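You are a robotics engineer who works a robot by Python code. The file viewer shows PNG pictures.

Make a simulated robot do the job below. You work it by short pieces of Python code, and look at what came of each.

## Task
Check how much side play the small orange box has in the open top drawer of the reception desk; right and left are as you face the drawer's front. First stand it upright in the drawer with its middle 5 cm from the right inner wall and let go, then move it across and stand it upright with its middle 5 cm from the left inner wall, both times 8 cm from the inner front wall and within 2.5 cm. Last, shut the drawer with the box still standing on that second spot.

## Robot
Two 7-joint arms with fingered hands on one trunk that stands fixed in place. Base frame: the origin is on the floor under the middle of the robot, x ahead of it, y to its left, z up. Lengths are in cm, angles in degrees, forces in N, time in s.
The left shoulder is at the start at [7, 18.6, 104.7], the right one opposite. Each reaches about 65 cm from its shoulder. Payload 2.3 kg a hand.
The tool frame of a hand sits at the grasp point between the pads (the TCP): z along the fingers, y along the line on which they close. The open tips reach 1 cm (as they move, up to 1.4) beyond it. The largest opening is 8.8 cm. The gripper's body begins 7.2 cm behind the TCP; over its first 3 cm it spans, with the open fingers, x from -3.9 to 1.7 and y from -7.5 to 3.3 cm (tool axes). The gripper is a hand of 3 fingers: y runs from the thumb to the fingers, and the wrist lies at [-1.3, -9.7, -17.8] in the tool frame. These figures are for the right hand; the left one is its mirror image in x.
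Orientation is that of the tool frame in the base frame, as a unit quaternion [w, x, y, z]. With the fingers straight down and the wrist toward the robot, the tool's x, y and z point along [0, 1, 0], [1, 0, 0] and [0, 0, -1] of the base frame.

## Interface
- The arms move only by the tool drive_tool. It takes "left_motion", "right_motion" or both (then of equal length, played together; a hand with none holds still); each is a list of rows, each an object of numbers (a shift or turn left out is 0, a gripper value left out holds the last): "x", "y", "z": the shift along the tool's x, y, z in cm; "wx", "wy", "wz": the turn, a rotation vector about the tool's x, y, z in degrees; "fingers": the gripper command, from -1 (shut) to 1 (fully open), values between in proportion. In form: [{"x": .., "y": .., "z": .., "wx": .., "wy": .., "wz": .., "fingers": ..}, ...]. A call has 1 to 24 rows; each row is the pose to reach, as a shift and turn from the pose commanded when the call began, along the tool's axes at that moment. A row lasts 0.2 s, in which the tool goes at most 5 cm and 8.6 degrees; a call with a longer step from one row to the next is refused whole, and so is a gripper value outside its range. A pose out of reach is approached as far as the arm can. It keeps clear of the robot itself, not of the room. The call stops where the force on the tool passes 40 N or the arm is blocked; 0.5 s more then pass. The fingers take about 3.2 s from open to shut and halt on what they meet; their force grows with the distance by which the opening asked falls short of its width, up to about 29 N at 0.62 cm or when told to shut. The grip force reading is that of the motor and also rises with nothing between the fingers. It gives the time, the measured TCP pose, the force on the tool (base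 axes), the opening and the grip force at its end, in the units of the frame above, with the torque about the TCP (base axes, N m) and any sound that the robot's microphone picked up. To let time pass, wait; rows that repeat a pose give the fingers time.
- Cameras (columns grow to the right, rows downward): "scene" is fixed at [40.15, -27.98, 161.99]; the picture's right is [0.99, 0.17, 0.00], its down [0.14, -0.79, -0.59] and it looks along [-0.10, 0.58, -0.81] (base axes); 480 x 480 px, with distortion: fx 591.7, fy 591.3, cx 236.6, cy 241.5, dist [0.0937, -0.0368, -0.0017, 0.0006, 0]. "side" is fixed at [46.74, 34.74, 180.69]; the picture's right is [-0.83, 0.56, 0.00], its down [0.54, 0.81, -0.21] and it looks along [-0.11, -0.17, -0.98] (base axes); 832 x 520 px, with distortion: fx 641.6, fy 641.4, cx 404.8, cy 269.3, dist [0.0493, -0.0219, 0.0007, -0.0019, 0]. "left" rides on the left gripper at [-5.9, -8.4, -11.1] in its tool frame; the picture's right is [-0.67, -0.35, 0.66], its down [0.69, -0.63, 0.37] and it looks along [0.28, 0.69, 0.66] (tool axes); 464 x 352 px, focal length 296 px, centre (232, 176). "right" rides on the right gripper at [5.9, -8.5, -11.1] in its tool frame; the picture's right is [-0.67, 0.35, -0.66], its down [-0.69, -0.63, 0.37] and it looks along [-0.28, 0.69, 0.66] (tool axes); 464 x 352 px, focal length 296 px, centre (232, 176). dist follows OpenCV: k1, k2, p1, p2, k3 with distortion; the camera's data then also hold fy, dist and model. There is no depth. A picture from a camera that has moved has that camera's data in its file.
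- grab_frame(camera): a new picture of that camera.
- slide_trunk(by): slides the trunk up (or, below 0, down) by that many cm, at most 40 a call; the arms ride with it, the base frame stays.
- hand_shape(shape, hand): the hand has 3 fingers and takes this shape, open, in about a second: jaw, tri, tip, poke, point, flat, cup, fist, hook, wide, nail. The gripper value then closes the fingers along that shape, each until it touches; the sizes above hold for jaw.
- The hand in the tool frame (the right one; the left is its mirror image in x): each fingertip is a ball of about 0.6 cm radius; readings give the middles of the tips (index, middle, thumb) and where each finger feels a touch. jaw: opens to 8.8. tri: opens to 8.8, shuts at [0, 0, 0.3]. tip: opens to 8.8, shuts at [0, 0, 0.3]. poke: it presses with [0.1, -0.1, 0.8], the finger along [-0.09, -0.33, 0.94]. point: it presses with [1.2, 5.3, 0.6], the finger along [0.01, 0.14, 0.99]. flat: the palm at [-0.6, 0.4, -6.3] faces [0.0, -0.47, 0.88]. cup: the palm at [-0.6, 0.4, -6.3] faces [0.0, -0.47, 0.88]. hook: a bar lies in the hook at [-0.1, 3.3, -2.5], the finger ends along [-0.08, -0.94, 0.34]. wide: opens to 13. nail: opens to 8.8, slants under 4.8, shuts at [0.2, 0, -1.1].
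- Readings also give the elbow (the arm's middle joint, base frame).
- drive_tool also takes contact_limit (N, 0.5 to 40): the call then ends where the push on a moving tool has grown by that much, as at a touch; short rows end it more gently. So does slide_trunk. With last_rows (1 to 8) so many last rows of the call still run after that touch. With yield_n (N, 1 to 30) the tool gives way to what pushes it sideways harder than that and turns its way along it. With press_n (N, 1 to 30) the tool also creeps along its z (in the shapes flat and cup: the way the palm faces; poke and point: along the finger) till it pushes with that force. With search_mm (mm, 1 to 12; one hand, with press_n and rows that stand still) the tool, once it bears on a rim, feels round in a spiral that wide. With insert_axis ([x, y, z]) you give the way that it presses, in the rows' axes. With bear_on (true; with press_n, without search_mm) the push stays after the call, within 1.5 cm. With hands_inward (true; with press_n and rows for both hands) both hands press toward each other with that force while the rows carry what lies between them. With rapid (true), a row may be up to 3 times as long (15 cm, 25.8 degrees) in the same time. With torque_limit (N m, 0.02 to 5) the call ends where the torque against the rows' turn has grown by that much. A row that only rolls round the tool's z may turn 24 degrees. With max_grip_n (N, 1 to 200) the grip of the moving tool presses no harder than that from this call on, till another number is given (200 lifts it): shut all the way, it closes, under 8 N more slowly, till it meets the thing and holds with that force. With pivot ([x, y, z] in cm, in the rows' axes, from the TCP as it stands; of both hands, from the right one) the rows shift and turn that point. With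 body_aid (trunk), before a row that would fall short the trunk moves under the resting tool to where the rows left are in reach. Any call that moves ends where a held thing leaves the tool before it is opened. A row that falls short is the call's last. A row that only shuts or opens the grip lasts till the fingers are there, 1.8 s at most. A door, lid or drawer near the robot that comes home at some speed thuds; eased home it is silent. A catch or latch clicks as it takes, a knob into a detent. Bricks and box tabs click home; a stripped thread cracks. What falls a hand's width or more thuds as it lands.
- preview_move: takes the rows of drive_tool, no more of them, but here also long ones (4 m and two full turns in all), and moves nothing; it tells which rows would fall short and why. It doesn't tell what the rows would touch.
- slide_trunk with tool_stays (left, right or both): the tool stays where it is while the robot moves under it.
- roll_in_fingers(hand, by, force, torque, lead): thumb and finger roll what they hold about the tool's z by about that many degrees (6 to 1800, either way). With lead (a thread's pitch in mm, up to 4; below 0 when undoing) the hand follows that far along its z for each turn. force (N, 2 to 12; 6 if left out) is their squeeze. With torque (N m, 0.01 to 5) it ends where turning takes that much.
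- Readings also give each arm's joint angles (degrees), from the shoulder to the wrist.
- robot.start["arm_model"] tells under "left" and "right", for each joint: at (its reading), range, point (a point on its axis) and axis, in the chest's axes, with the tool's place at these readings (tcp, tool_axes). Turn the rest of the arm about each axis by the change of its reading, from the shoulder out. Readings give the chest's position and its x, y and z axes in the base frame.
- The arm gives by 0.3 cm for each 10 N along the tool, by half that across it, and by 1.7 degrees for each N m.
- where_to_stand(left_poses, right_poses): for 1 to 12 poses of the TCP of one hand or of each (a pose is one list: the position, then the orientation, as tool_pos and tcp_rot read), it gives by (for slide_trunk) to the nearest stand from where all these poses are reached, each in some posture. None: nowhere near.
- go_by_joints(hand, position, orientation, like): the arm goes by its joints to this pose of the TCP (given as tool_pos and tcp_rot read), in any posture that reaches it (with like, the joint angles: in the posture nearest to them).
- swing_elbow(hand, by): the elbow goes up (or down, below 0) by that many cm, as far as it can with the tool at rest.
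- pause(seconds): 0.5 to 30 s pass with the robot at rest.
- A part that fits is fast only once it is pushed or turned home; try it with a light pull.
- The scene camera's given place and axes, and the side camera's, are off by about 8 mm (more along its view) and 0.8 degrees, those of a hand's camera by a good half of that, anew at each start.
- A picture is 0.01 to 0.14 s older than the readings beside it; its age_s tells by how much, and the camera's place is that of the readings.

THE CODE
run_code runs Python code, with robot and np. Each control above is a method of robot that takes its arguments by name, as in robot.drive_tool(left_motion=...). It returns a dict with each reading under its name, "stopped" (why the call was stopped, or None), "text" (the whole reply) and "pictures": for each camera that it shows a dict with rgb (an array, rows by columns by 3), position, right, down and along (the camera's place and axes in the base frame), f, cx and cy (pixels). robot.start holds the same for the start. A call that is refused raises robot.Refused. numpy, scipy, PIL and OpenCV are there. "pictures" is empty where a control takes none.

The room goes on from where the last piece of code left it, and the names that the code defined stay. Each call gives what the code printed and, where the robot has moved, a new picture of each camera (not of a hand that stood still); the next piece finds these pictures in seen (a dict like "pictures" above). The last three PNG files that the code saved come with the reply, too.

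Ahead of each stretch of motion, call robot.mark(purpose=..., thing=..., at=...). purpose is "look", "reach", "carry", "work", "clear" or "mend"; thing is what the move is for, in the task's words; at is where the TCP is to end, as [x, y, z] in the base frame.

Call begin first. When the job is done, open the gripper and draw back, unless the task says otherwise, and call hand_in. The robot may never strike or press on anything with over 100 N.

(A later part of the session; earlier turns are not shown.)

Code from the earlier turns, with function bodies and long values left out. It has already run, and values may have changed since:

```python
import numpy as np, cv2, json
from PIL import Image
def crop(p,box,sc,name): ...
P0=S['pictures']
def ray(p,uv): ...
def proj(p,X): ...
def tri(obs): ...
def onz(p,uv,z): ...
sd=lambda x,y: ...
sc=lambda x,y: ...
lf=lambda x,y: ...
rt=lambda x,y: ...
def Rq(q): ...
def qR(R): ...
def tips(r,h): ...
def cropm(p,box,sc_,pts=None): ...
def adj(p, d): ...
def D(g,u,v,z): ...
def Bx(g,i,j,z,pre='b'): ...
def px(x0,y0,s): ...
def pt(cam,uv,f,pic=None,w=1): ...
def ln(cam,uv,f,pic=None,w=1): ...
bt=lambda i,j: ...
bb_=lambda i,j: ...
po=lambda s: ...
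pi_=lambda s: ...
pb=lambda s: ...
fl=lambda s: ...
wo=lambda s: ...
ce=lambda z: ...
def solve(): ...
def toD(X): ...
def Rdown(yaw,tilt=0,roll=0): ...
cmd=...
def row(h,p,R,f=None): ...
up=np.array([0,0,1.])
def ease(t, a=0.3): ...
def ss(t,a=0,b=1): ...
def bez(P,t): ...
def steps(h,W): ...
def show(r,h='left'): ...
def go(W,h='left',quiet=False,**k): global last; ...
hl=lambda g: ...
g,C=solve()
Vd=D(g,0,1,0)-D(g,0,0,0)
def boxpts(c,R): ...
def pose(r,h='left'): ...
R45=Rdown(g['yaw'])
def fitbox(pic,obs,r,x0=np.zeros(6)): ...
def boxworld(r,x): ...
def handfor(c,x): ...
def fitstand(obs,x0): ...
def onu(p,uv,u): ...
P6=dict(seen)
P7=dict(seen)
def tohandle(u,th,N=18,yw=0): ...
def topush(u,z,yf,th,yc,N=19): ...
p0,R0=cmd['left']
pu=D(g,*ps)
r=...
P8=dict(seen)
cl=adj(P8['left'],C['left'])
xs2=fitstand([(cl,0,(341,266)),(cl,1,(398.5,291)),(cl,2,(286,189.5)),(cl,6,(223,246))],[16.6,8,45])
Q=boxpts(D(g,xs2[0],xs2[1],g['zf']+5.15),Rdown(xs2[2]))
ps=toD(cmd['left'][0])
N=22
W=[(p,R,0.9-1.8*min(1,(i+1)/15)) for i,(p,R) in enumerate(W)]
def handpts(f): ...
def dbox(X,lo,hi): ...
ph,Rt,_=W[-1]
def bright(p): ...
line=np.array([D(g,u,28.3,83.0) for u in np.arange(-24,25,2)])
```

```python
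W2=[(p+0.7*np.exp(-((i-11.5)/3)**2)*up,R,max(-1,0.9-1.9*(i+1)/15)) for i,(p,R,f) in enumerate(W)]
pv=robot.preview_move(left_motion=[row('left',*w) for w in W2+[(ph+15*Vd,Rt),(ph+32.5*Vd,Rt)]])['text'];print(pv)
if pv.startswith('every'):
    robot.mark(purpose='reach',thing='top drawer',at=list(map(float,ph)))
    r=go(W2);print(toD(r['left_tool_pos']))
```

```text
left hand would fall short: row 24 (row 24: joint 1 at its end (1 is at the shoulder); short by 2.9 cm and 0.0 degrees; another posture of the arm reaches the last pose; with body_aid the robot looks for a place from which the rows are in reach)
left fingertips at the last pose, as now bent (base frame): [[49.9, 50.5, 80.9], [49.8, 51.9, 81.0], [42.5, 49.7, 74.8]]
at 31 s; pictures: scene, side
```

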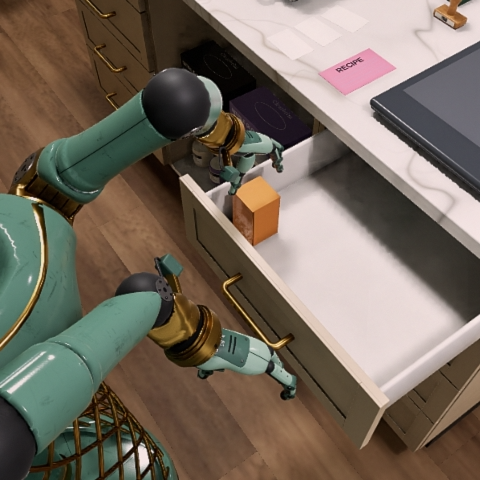

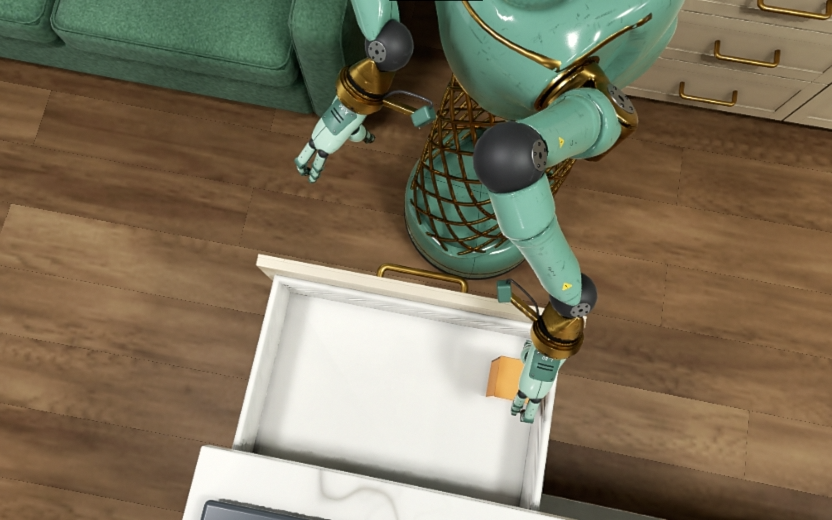

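```python
def cand(u,z,yf,th,yc,b,N=21):
    W=topush(u,z,yf,th,yc,N)
    return [(p+b*np.exp(-((toD(p)[1]+3)/4)**2)*ss(p[2],84,88)*up,R,max(-1,0.9-1.9*(i+1)/15)) for i,(p,R) in enumerate(W)]
def test(W):
    ph,Rt,_=W[-1]
    ex=[(ph+d*Vd,Rt) for d in (11,22,32.5)][len(W)-24:]
    t=robot.preview_move(left_motion=[row('left',*w) for w in W+ex])['text'].split('\n')[0]
    return 'OK' if t.startswith('every') else t[28:].split(';')[0][:60]
for c in [(13,78,10,40,-27),(13,78,10,40,-35),(13,78,5,35,-35),(13,78,0,35,-30),(13,78,-5,35,-30),(12,78,5,35,-27),(12,78,10,35,-27),(12,80,5,35,-27),(12,80,0,35,-27),(12,80,10,35,-22)]:
    print(c,[test(cand(*c,b)) for b in (0.3,0.7,1.1)])
```

```text
(13, 78, 10, 40, -27) ['OK', 'OK', 'OK']
(13, 78, 10, 40, -35) ['row 24 (row 24: joint 1 at its end (1 is at the shoulder)', 'row 24 (row 24: joint 1 at its end (1 is at the shoulder)', 'OK']
(13, 78, 5, 35, -35) ['OK', 'OK', 'OK']
(13, 78, 0, 35, -30) ['OK', 'OK', 'OK']
(13, 78, -5, 35, -30) ['OK', 'OK', 'OK']
(12, 78, 5, 35, -27) ['row 14, 15, 16, 17, 18, 19, 20, 21 (row 14: joint 4 at its e', 'row 14, 15, 16, 17, 18, 19, 20, 21 (row 14: joint 4 at its e', 'row 14, 15, 16, 17, 18, 19, 20, 21 (row 14: joint 4 at its e']
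(12, 78, 10, 35, -27) ['row 14, 15, 16, 17, 18, 19, 20, 21, 22 (row 14: joint 4 at i', 'row 14, 15, 16, 17, 18, 19, 20, 21, 22 (row 14: joint 4 at i', 'row 14, 15, 16, 17, 18, 19, 20, 21, 22 (row 14: joint 4 at i']
(12, 80, 5, 35, -27) ['row 14, 15, 16, 17, 18, 19, 20, 21, 22 (row 14: joint 4 at i', 'row 14, 15, 16, 17, 18, 19, 20, 21, 22 (row 14: joint 4 at i', 'row 14, 15, 16, 17, 18, 19, 20, 21, 22 (row 14: joint 4 at i']
(12, 80, 0, 35, -27) ['row 15, 16, 17, 18, 19, 20, 21 (row 15: joint 4 at its end (', 'row 15, 16, 17, 18, 19, 20, 21 (row 15: joint 4 at its end (', 'row 15, 16, 17, 18, 19, 20, 21 (row 15: joint 4 at its end (']
(12, 80, 10, 35, -22) ['row 13, 14, 15, 16, 17, 18, 19, 20, 21, 22 (row 13: joint 4 ', 'row 13, 14, 15, 16, 17, 18, 19, 20, 21, 22 (row 13: joint 4 ', 'row 13, 14, 15, 16, 17, 18, 19, 20, 21, 22 (row 13: joint 4 ']
at 31 s; pictures: scene, side
```

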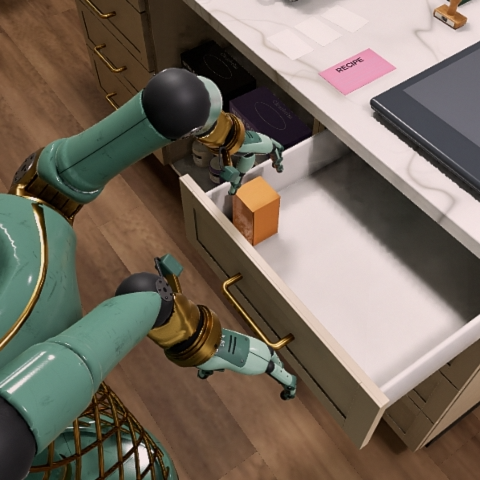

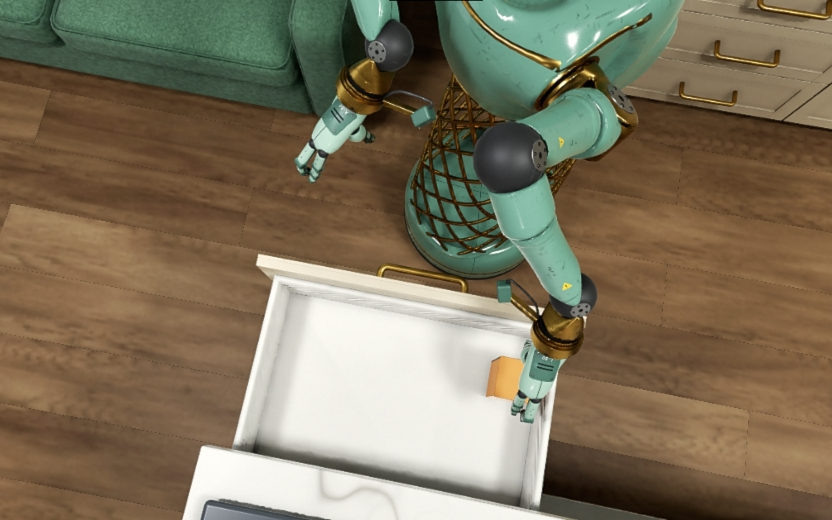

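```python
W2=cand(13,78,5,35,-35,0.7,N=24)
print(steps('left',W2))
cl_=[dbox(toD(p+handpts(min(.9,f+.25) if i<18 else f)@R.T),[-24.8,-2.8,69],[24.8,-1,86.7]) for i,(p,R,f) in enumerate(W2)];print(np.round(cl_,1))
ph,Rt,_=W2[-1]
pv=robot.preview_move(left_motion=[row('left',*w) for w in W2])['text'];print(pv)
if pv.startswith('every') and min(cl_[:-3])>0.9 and steps('left',W2)[1]<8.6:
    robot.mark(purpose='reach',thing='top drawer',at=list(map(float,ph)))
    r=go(W2);print(toD(r['left_tool_pos']))
```

```text
(np.float64(2.5522281463923053), np.float64(8.340274384855435))
[3.5 3.1 3.  3.1 2.8 2.7 2.5 2.4 2.3 2.3 2.3 2.3 2.3 2.  1.3 1.8 2.  2.
 2.1 2.  1.8 1.2 0.8 0.6]
every row is in reach
left fingertips at the last pose, as now bent (base frame): [[27.2, 27.1, 80.4], [27.2, 28.5, 80.5], [19.3, 26.9, 75.0]]
clock: 36.0
left_tool_pos: [23.24, 27.24, 77.98]
left_tcp_rot: [0.203, 0.643, 0.704, 0.222]
left_wrist_force: [-0.5, -0.8, -0.3]
left_wrist_torque: [-0.03, -0.03, 0.01]
left_finger_gap: 0.0
left_finger_force: 3.1
left_shape: jaw
left_fingertips: [[-0.58, 0.19, 0.32], [0.93, 0.12, 0.35], [0.08, -0.49, 0.32]]
left_joint angles: [149.5, 90.8, -66.7, 139.7, -78.8, 86.9, -49.8]
left_elbow: [6.31, 41.5, 102.09]
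left joints allow a turn about the tool's z of: [160.0, -20.0]
trunk travel left (down, up): [-60.4, 23.6]
chest position: [0.16, 0.38, 104.63]
stopped: None
[12.81 -7.05 77.98]
at 36 s; pictures: scene, left, side
```

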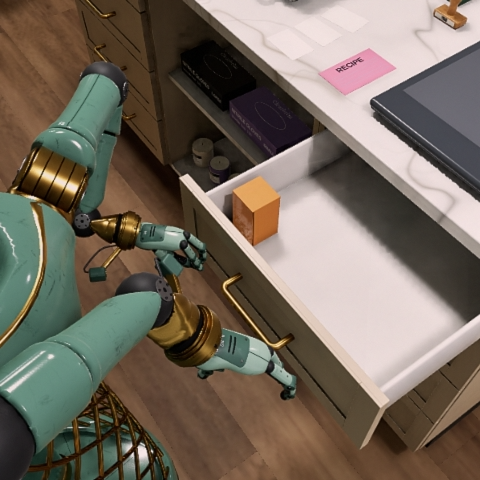

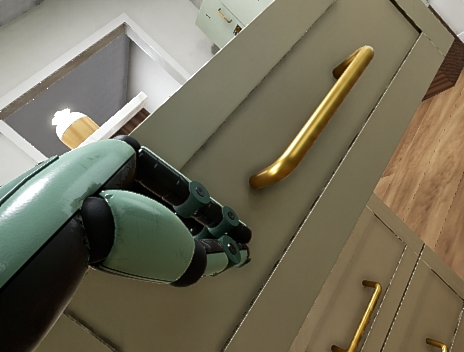

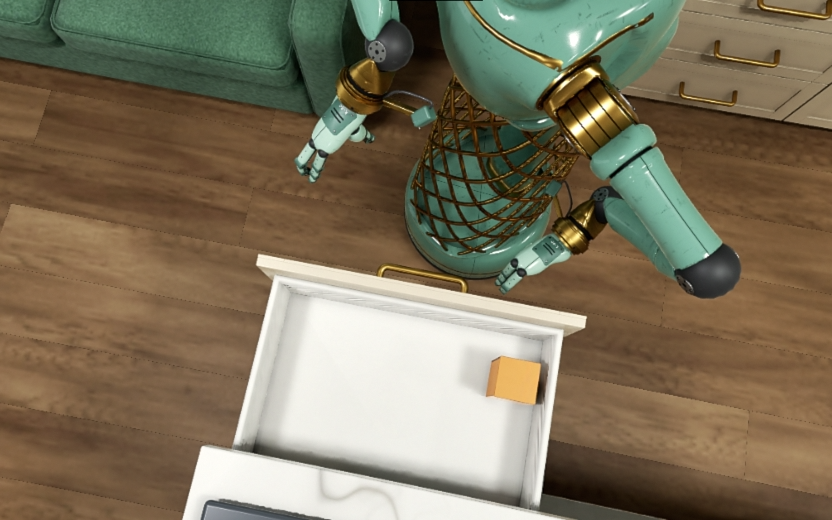

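```python
P9=dict(seen)
cmd['left']=pose(last);p0=cmd['left'][0]
dv=np.array([.4,.6,.6,.6,.6,.7,.9,1.1,1.3,1.4,1.5,1.5,1.5,1.5,1.5,1.5,1.4,1.2,1.0,.75,.5,.25]);dd=np.cumsum(dv);print(dd[-1])
W=[(p0+d*Vd,Rt) for d in dd]
pv=robot.preview_move(left_motion=[row('left',*w) for w in W+[(p0+27*Vd,Rt),(p0+32.3*Vd,Rt)]])['text'];print(pv)
if pv.startswith('every'):
    robot.mark(purpose='work',thing='top drawer',at=list(map(float,p0+31.3*Vd)))
    r=go(W);print(toD(r['left_tool_pos']))
```

```text
22.299999999999997
every row is in reach
left fingertips at the last pose, as now bent (base frame): [[46.5, 49.7, 77.9], [46.2, 51.0, 77.9], [45.8, 50.1, 77.5]]
clock: 41.0
left_tool_pos: [39.07, 43.12, 78.07]
left_tcp_rot: [0.203, 0.643, 0.703, 0.225]
left_wrist_force: [-1.0, -2.8, 0.2]
left_wrist_torque: [0.09, -0.04, 0.0]
left_finger_gap: 0.0
left_finger_force: 2.9
left_shape: jaw
left_fingertips: [[-0.51, 0.26, 0.25], [0.93, 0.12, 0.35], [0.12, -0.6, 0.26]]
left_touch: [-, [1.37, 3.11, -2.16], -]
left_joint angles: [147.8, 81.4, -28.0, 97.2, -71.9, 43.9, -8.5]
left_elbow: [10.21, 41.34, 105.44]
left joints allow a turn about the tool's z of: [270.0, -80.0]
trunk travel left (down, up): [-60.4, 23.6]
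chest position: [0.33, 0.22, 104.63]
stopped: None
[12.83 15.37 78.07]
at 41 s; pictures: scene, left, side
```

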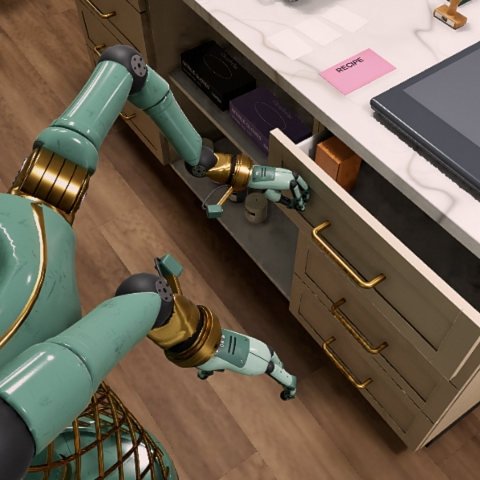

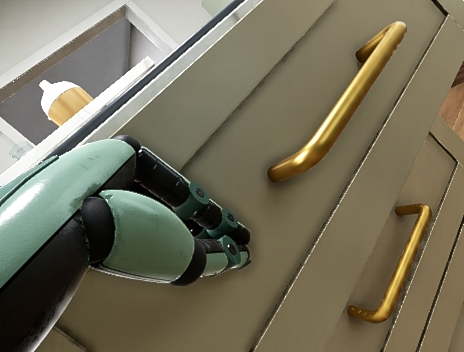

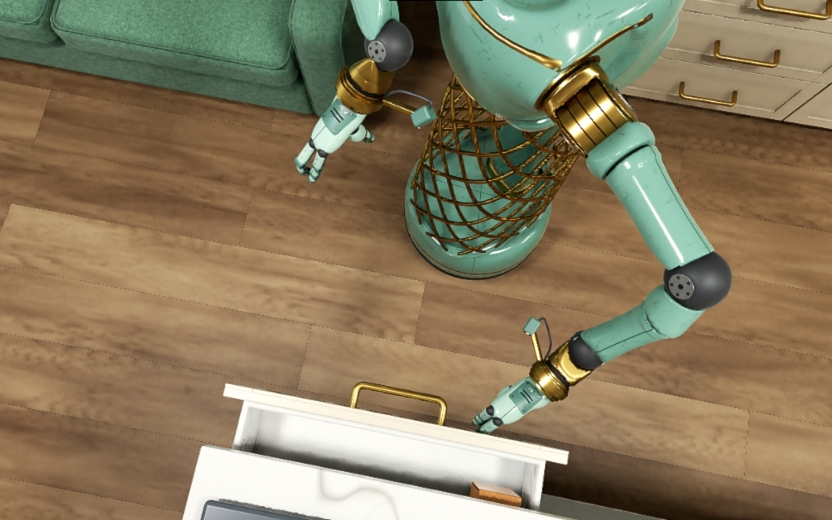

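```python
P10=dict(seen)
cs=adj(P10['side'],C['side'])
a=toD(onz(cs,(225.5,383.5),g['zt']));b=toD(onz(cs,(568,451.5),g['zt']));print(a,b)
tr=(a[1]+b[1])/2+g['t']+g['tp'];print('travel',tr)
Q=boxpts(D(g,xs2[0],xs2[1]+tr,g['zf']+5.15),Rdown(xs2[2]))
cropm(bright(adj(P10['scene'],C['scene'])),(260,110,390,220),7,np.r_[Q,[po(1)(g)+tr*Vd]]).save('a.png')
```

```text
[-24.71  16.6   86.63] [24.61 16.69 86.63]
travel 19.4301658825838
at 41 s; pictures: a.png
```

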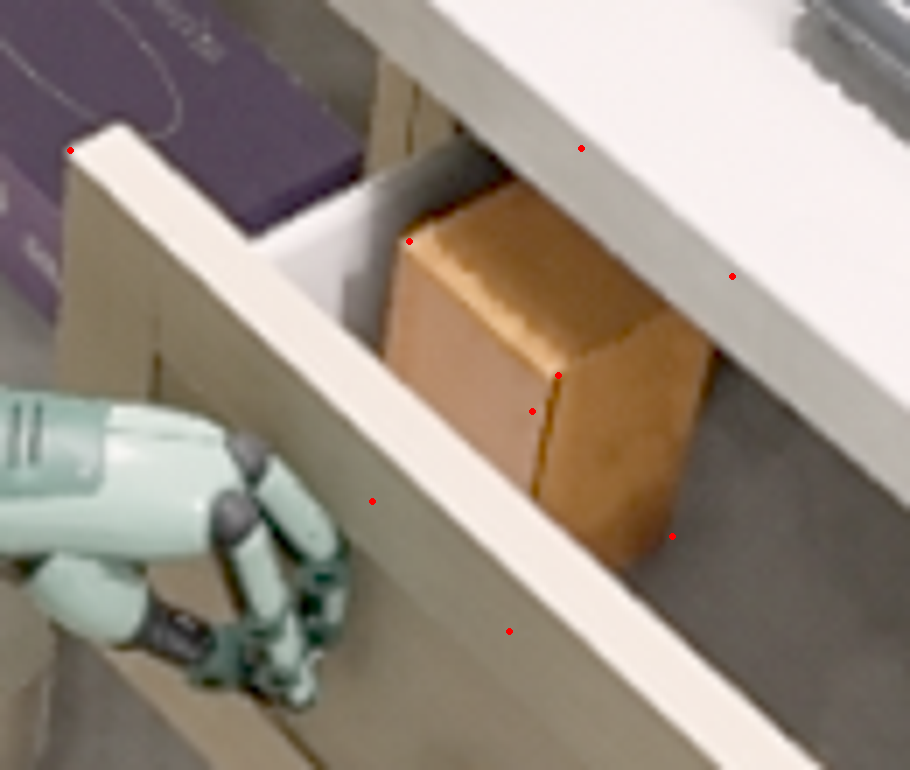

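```python
csn=adj(P10['scene'],C['scene']);s7=px(260,110,7)
o,v=ray(csn,s7(243,462))
pts=np.array([o+v*(z-o[2])/v[2] for z in (82,83,84,85,86,87)])
print(toD(pts))
cropm(cs,(460,360,570,460),9,pts).save('a.png')
cmd['left']=pose(last);p0=cmd['left'][0]
for dz in (0,-1):
    print(robot.preview_move(left_motion=[row('left',p0+d*Vd+dz*min(1,d/7)*up,Rt) for d in (2,4,6,8,9,10,10.5,11,11.5)])['text'].split('\n')[0])
```

```text
[[16.7  16.42 82.  ]
 [16.02 15.79 83.  ]
 [15.34 15.17 84.  ]
 [14.66 14.54 85.  ]
 [13.98 13.92 86.  ]
 [13.3  13.29 87.  ]]
every row is in reach
every row is in reach
at 43 s; pictures: scene, side, a.png
```

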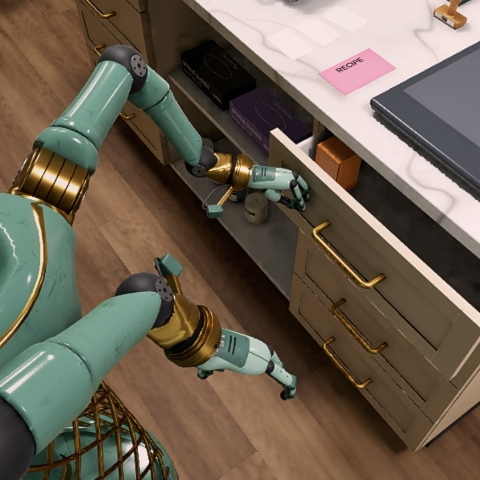

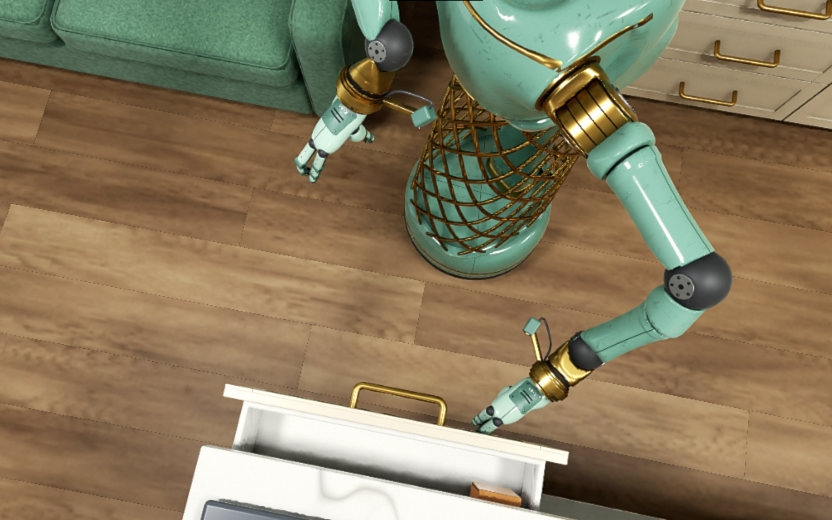

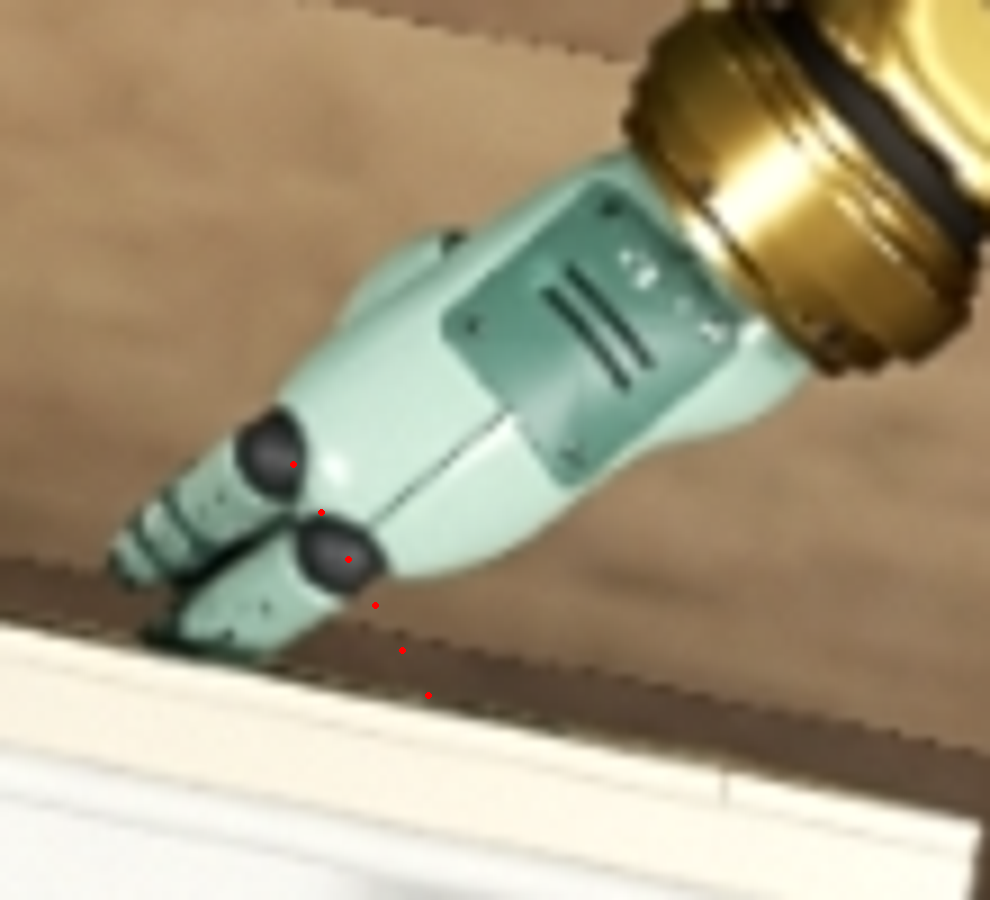

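```python
dd=list(np.arange(1,9.1,1))+list(np.arange(9.25,11.1,.25))
robot.mark(purpose='work',thing='top drawer',at=list(map(float,p0+10*Vd)))
r=go([(p0+d*Vd,Rt) for d in dd],contact_limit=8);print(toD(r['left_tool_pos']))
```

```text
clock: 49.0
left_tool_pos: [46.46, 50.43, 77.97]
left_tcp_rot: [0.204, 0.647, 0.7, 0.223]
left_wrist_force: [-3.6, -4.9, 0.2]
left_wrist_torque: [0.25, -0.13, 0.01]
left_finger_gap: 0.0
left_finger_force: 2.6
left_shape: jaw
left_fingertips: [[-0.52, 0.35, 0.39], [0.85, -0.03, 0.21], [-0.01, -0.49, 0.25]]
left_touch: [-, [1.41, 3.05, -2.19], -]
left_joint angles: [87.8, 59.6, 9.6, 49.8, -77.1, 48.8, 37.2]
left_elbow: [18.77, 37.94, 101.7]
left joints allow a turn about the tool's z of: [10.0, -140.0]
trunk travel left (down, up): [-60.3, 23.7]
chest position: [0.22, 0.05, 104.61]
heard: thud
stopped in row 17 (left hand): the force on the tool changed by as much as was asked; the commanded pose now lies on the row's line, as far along as the tool got
stopped: stopped in row 17 (left hand): the force on the tool changed by as much as was asked; the commanded pose now lies on the row's line, as far along as the tool got
[12.76 25.76 77.97]
at 49 s; pictures: scene, left, side
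```

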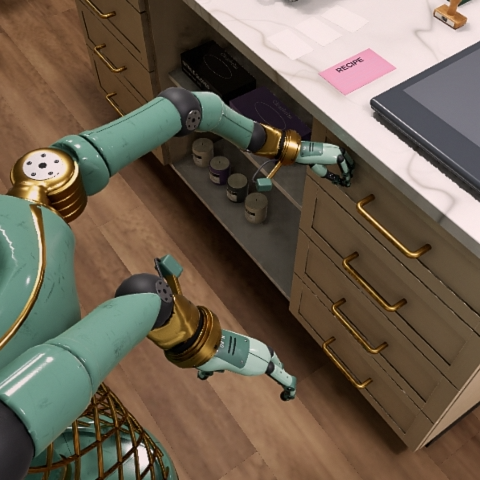

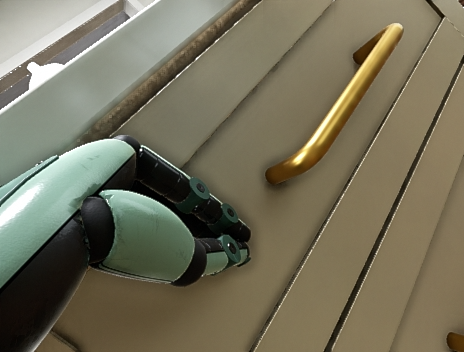

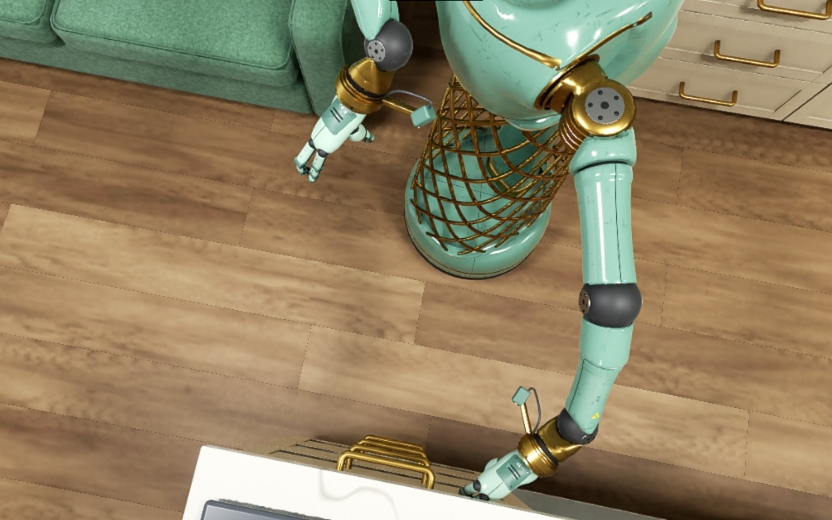

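```python
P11=dict(seen)
p0,R0=cmd['left'];pe=p0-14*Vd+3*up;N=12
W=[(p0+(pe-p0)*ease(i/N),R0,float(np.clip(-1+2*(i-2)/8,-1,1))) for i in range(1,N+1)]
pv=robot.preview_move(left_motion=[row('left',*w) for w in W])['text'];print(pv)
if pv.startswith('every'):
    N=18
    W=[(p0+(pe-p0)*ease(i/N,.15),R0,float(np.clip(-1+2*(i-2)/15,-1,1))) for i in range(1,N+1)]
    robot.mark(purpose='clear',thing='top drawer',at=list(map(float,pe)))
    r=go(W);print(toD(r['left_tool_pos']))
```

```text
every row is in reach
left fingertips at the last pose, as now bent (base frame): [[37.3, 40.2, 81.0], [36.8, 41.6, 80.9], [36.5, 40.7, 80.7]]
clock: 52.9
left_tool_pos: [36.73, 40.8, 81.12]
left_tcp_rot: [0.203, 0.646, 0.702, 0.22]
left_wrist_force: [0.5, 0.0, -0.2]
left_wrist_torque: [0.01, -0.01, -0.01]
left_finger_gap: 8.31
left_finger_force: 0.1
left_shape: jaw
left_fingertips: [[-0.47, 4.9, 0.19], [0.98, 4.96, 0.29], [0.04, -4.98, 0.08]]
left_joint angles: [147.9, 64.2, -40.9, 112.6, -62.7, 60.4, -6.7]
left_elbow: [13.2, 39.69, 110.86]
left joints allow a turn about the tool's z of: [280.0, -90.0]
trunk travel left (down, up): [-60.3, 23.7]
chest position: [0.32, 0.19, 104.42]
stopped: None
[12.84 12.07 81.12]
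at 53 s; pictures: scene, left, side
```

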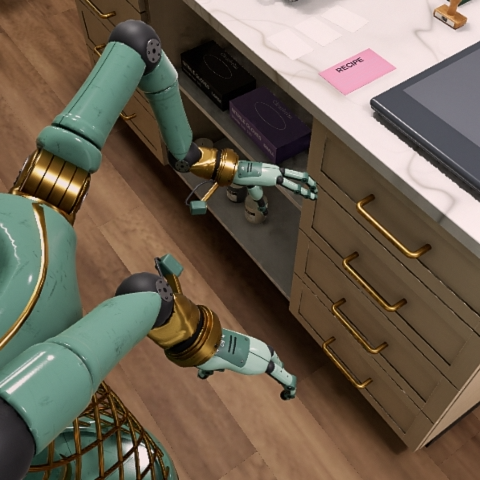

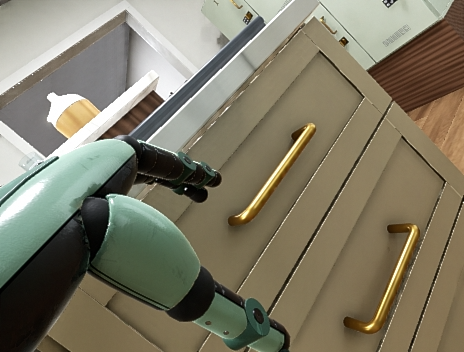

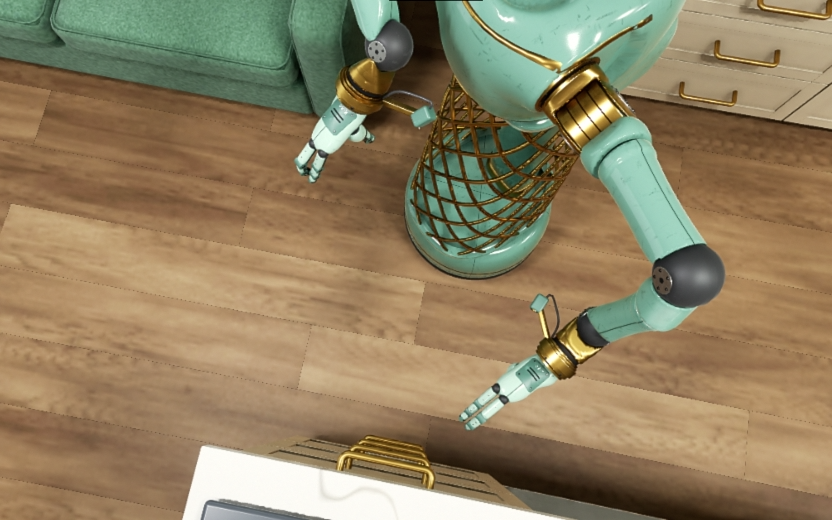

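```python
o=Image.new('RGB',(1200,1380))
o.paste(cropm(bright(P0['scene']),(280,0,480,460),3),(0,0));o.paste(cropm(bright(seen['scene']),(280,0,480,460),3),(600,0));o.save('a.png')
crop(seen['left'],(270,0,464,200),5,'b.png')
```

```text
at 53 s; pictures: a.png, b.png
```

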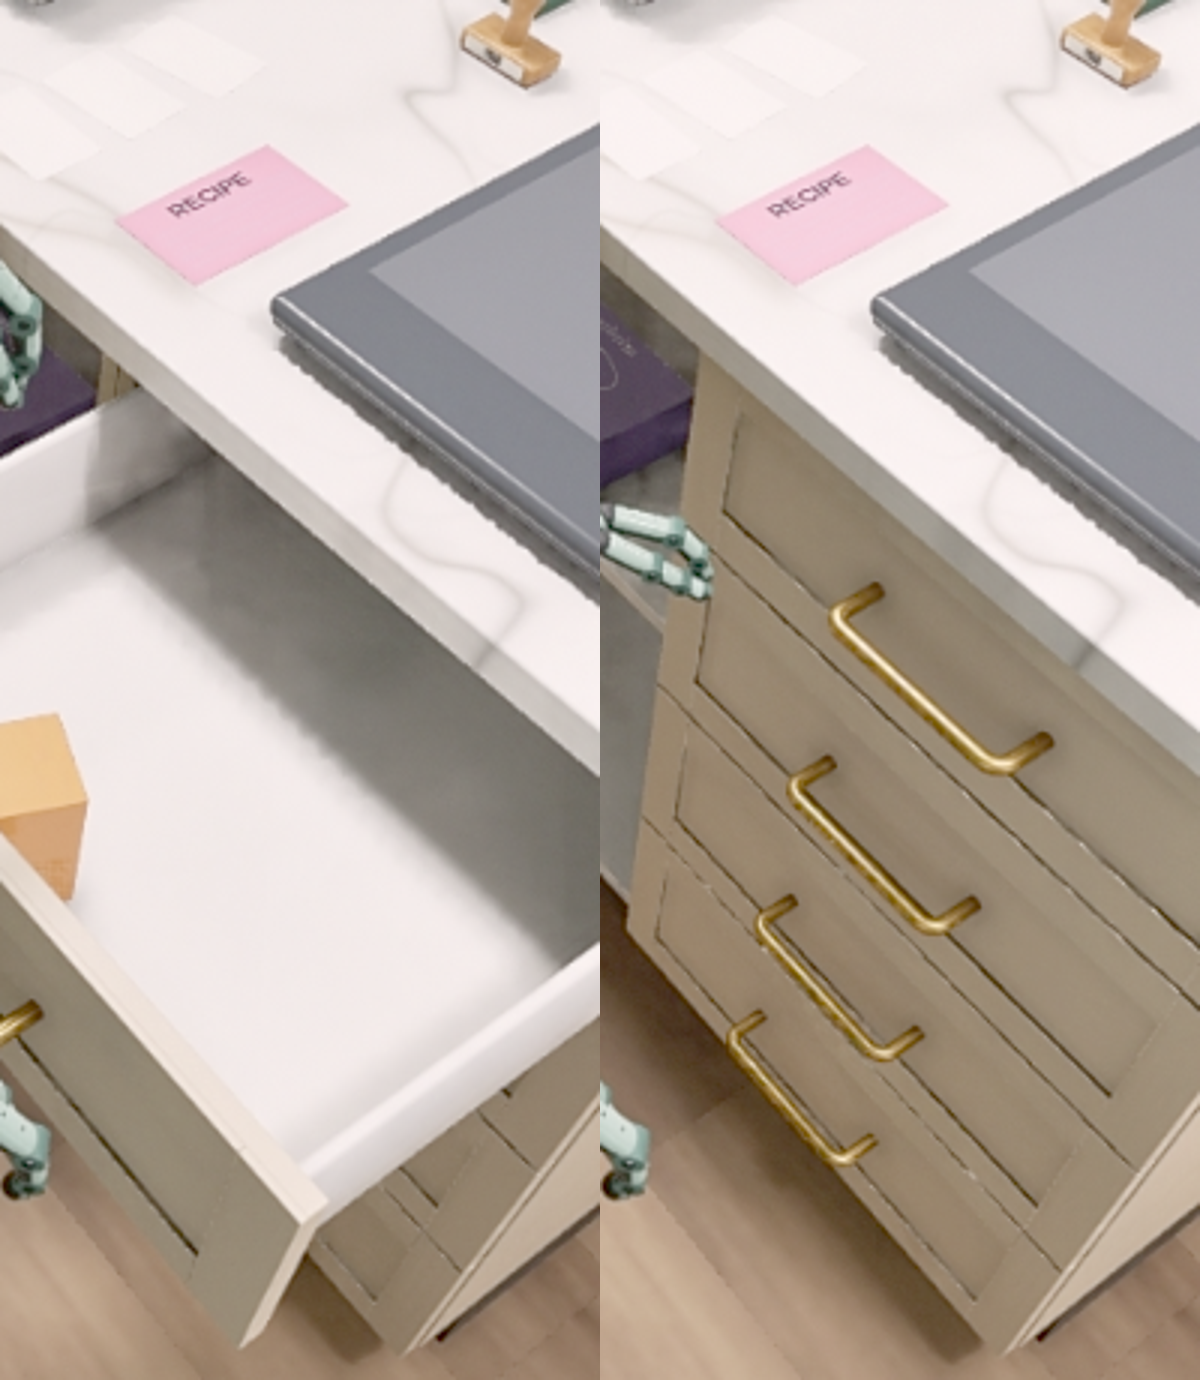

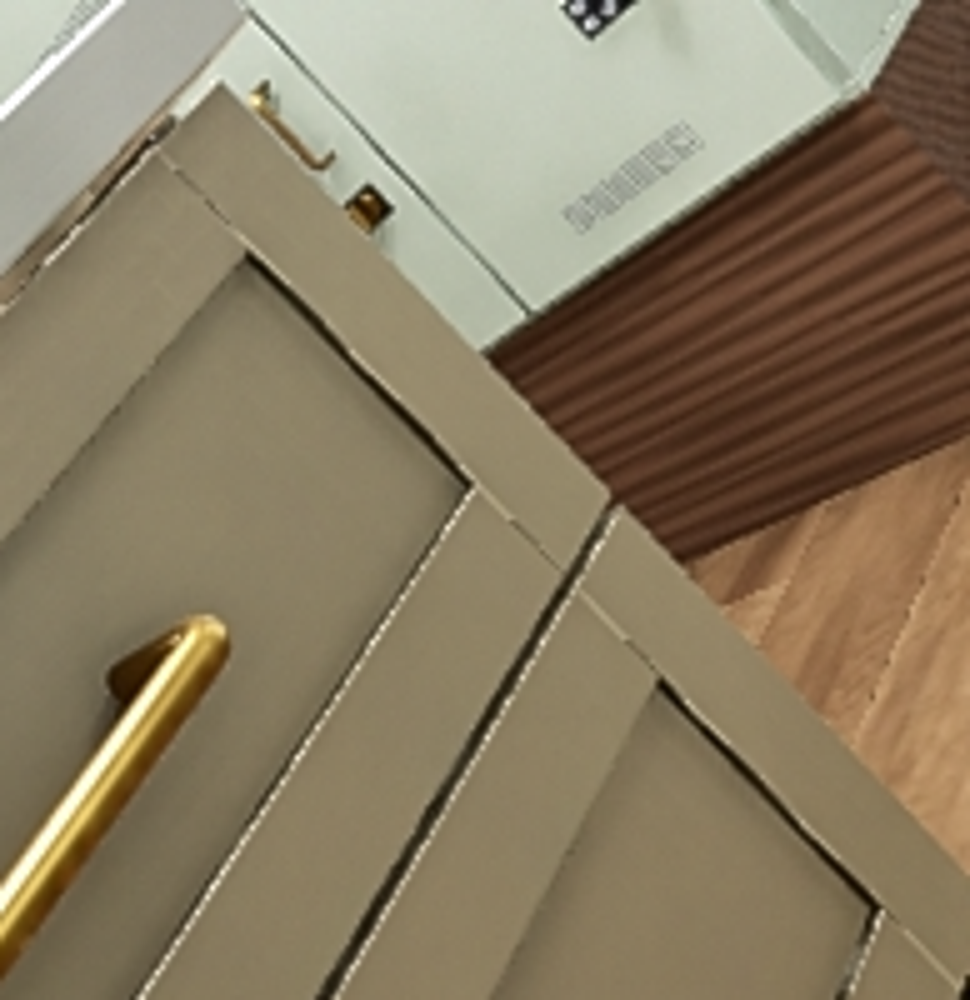

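Request:
hand_in()

```text
Handed in.
```

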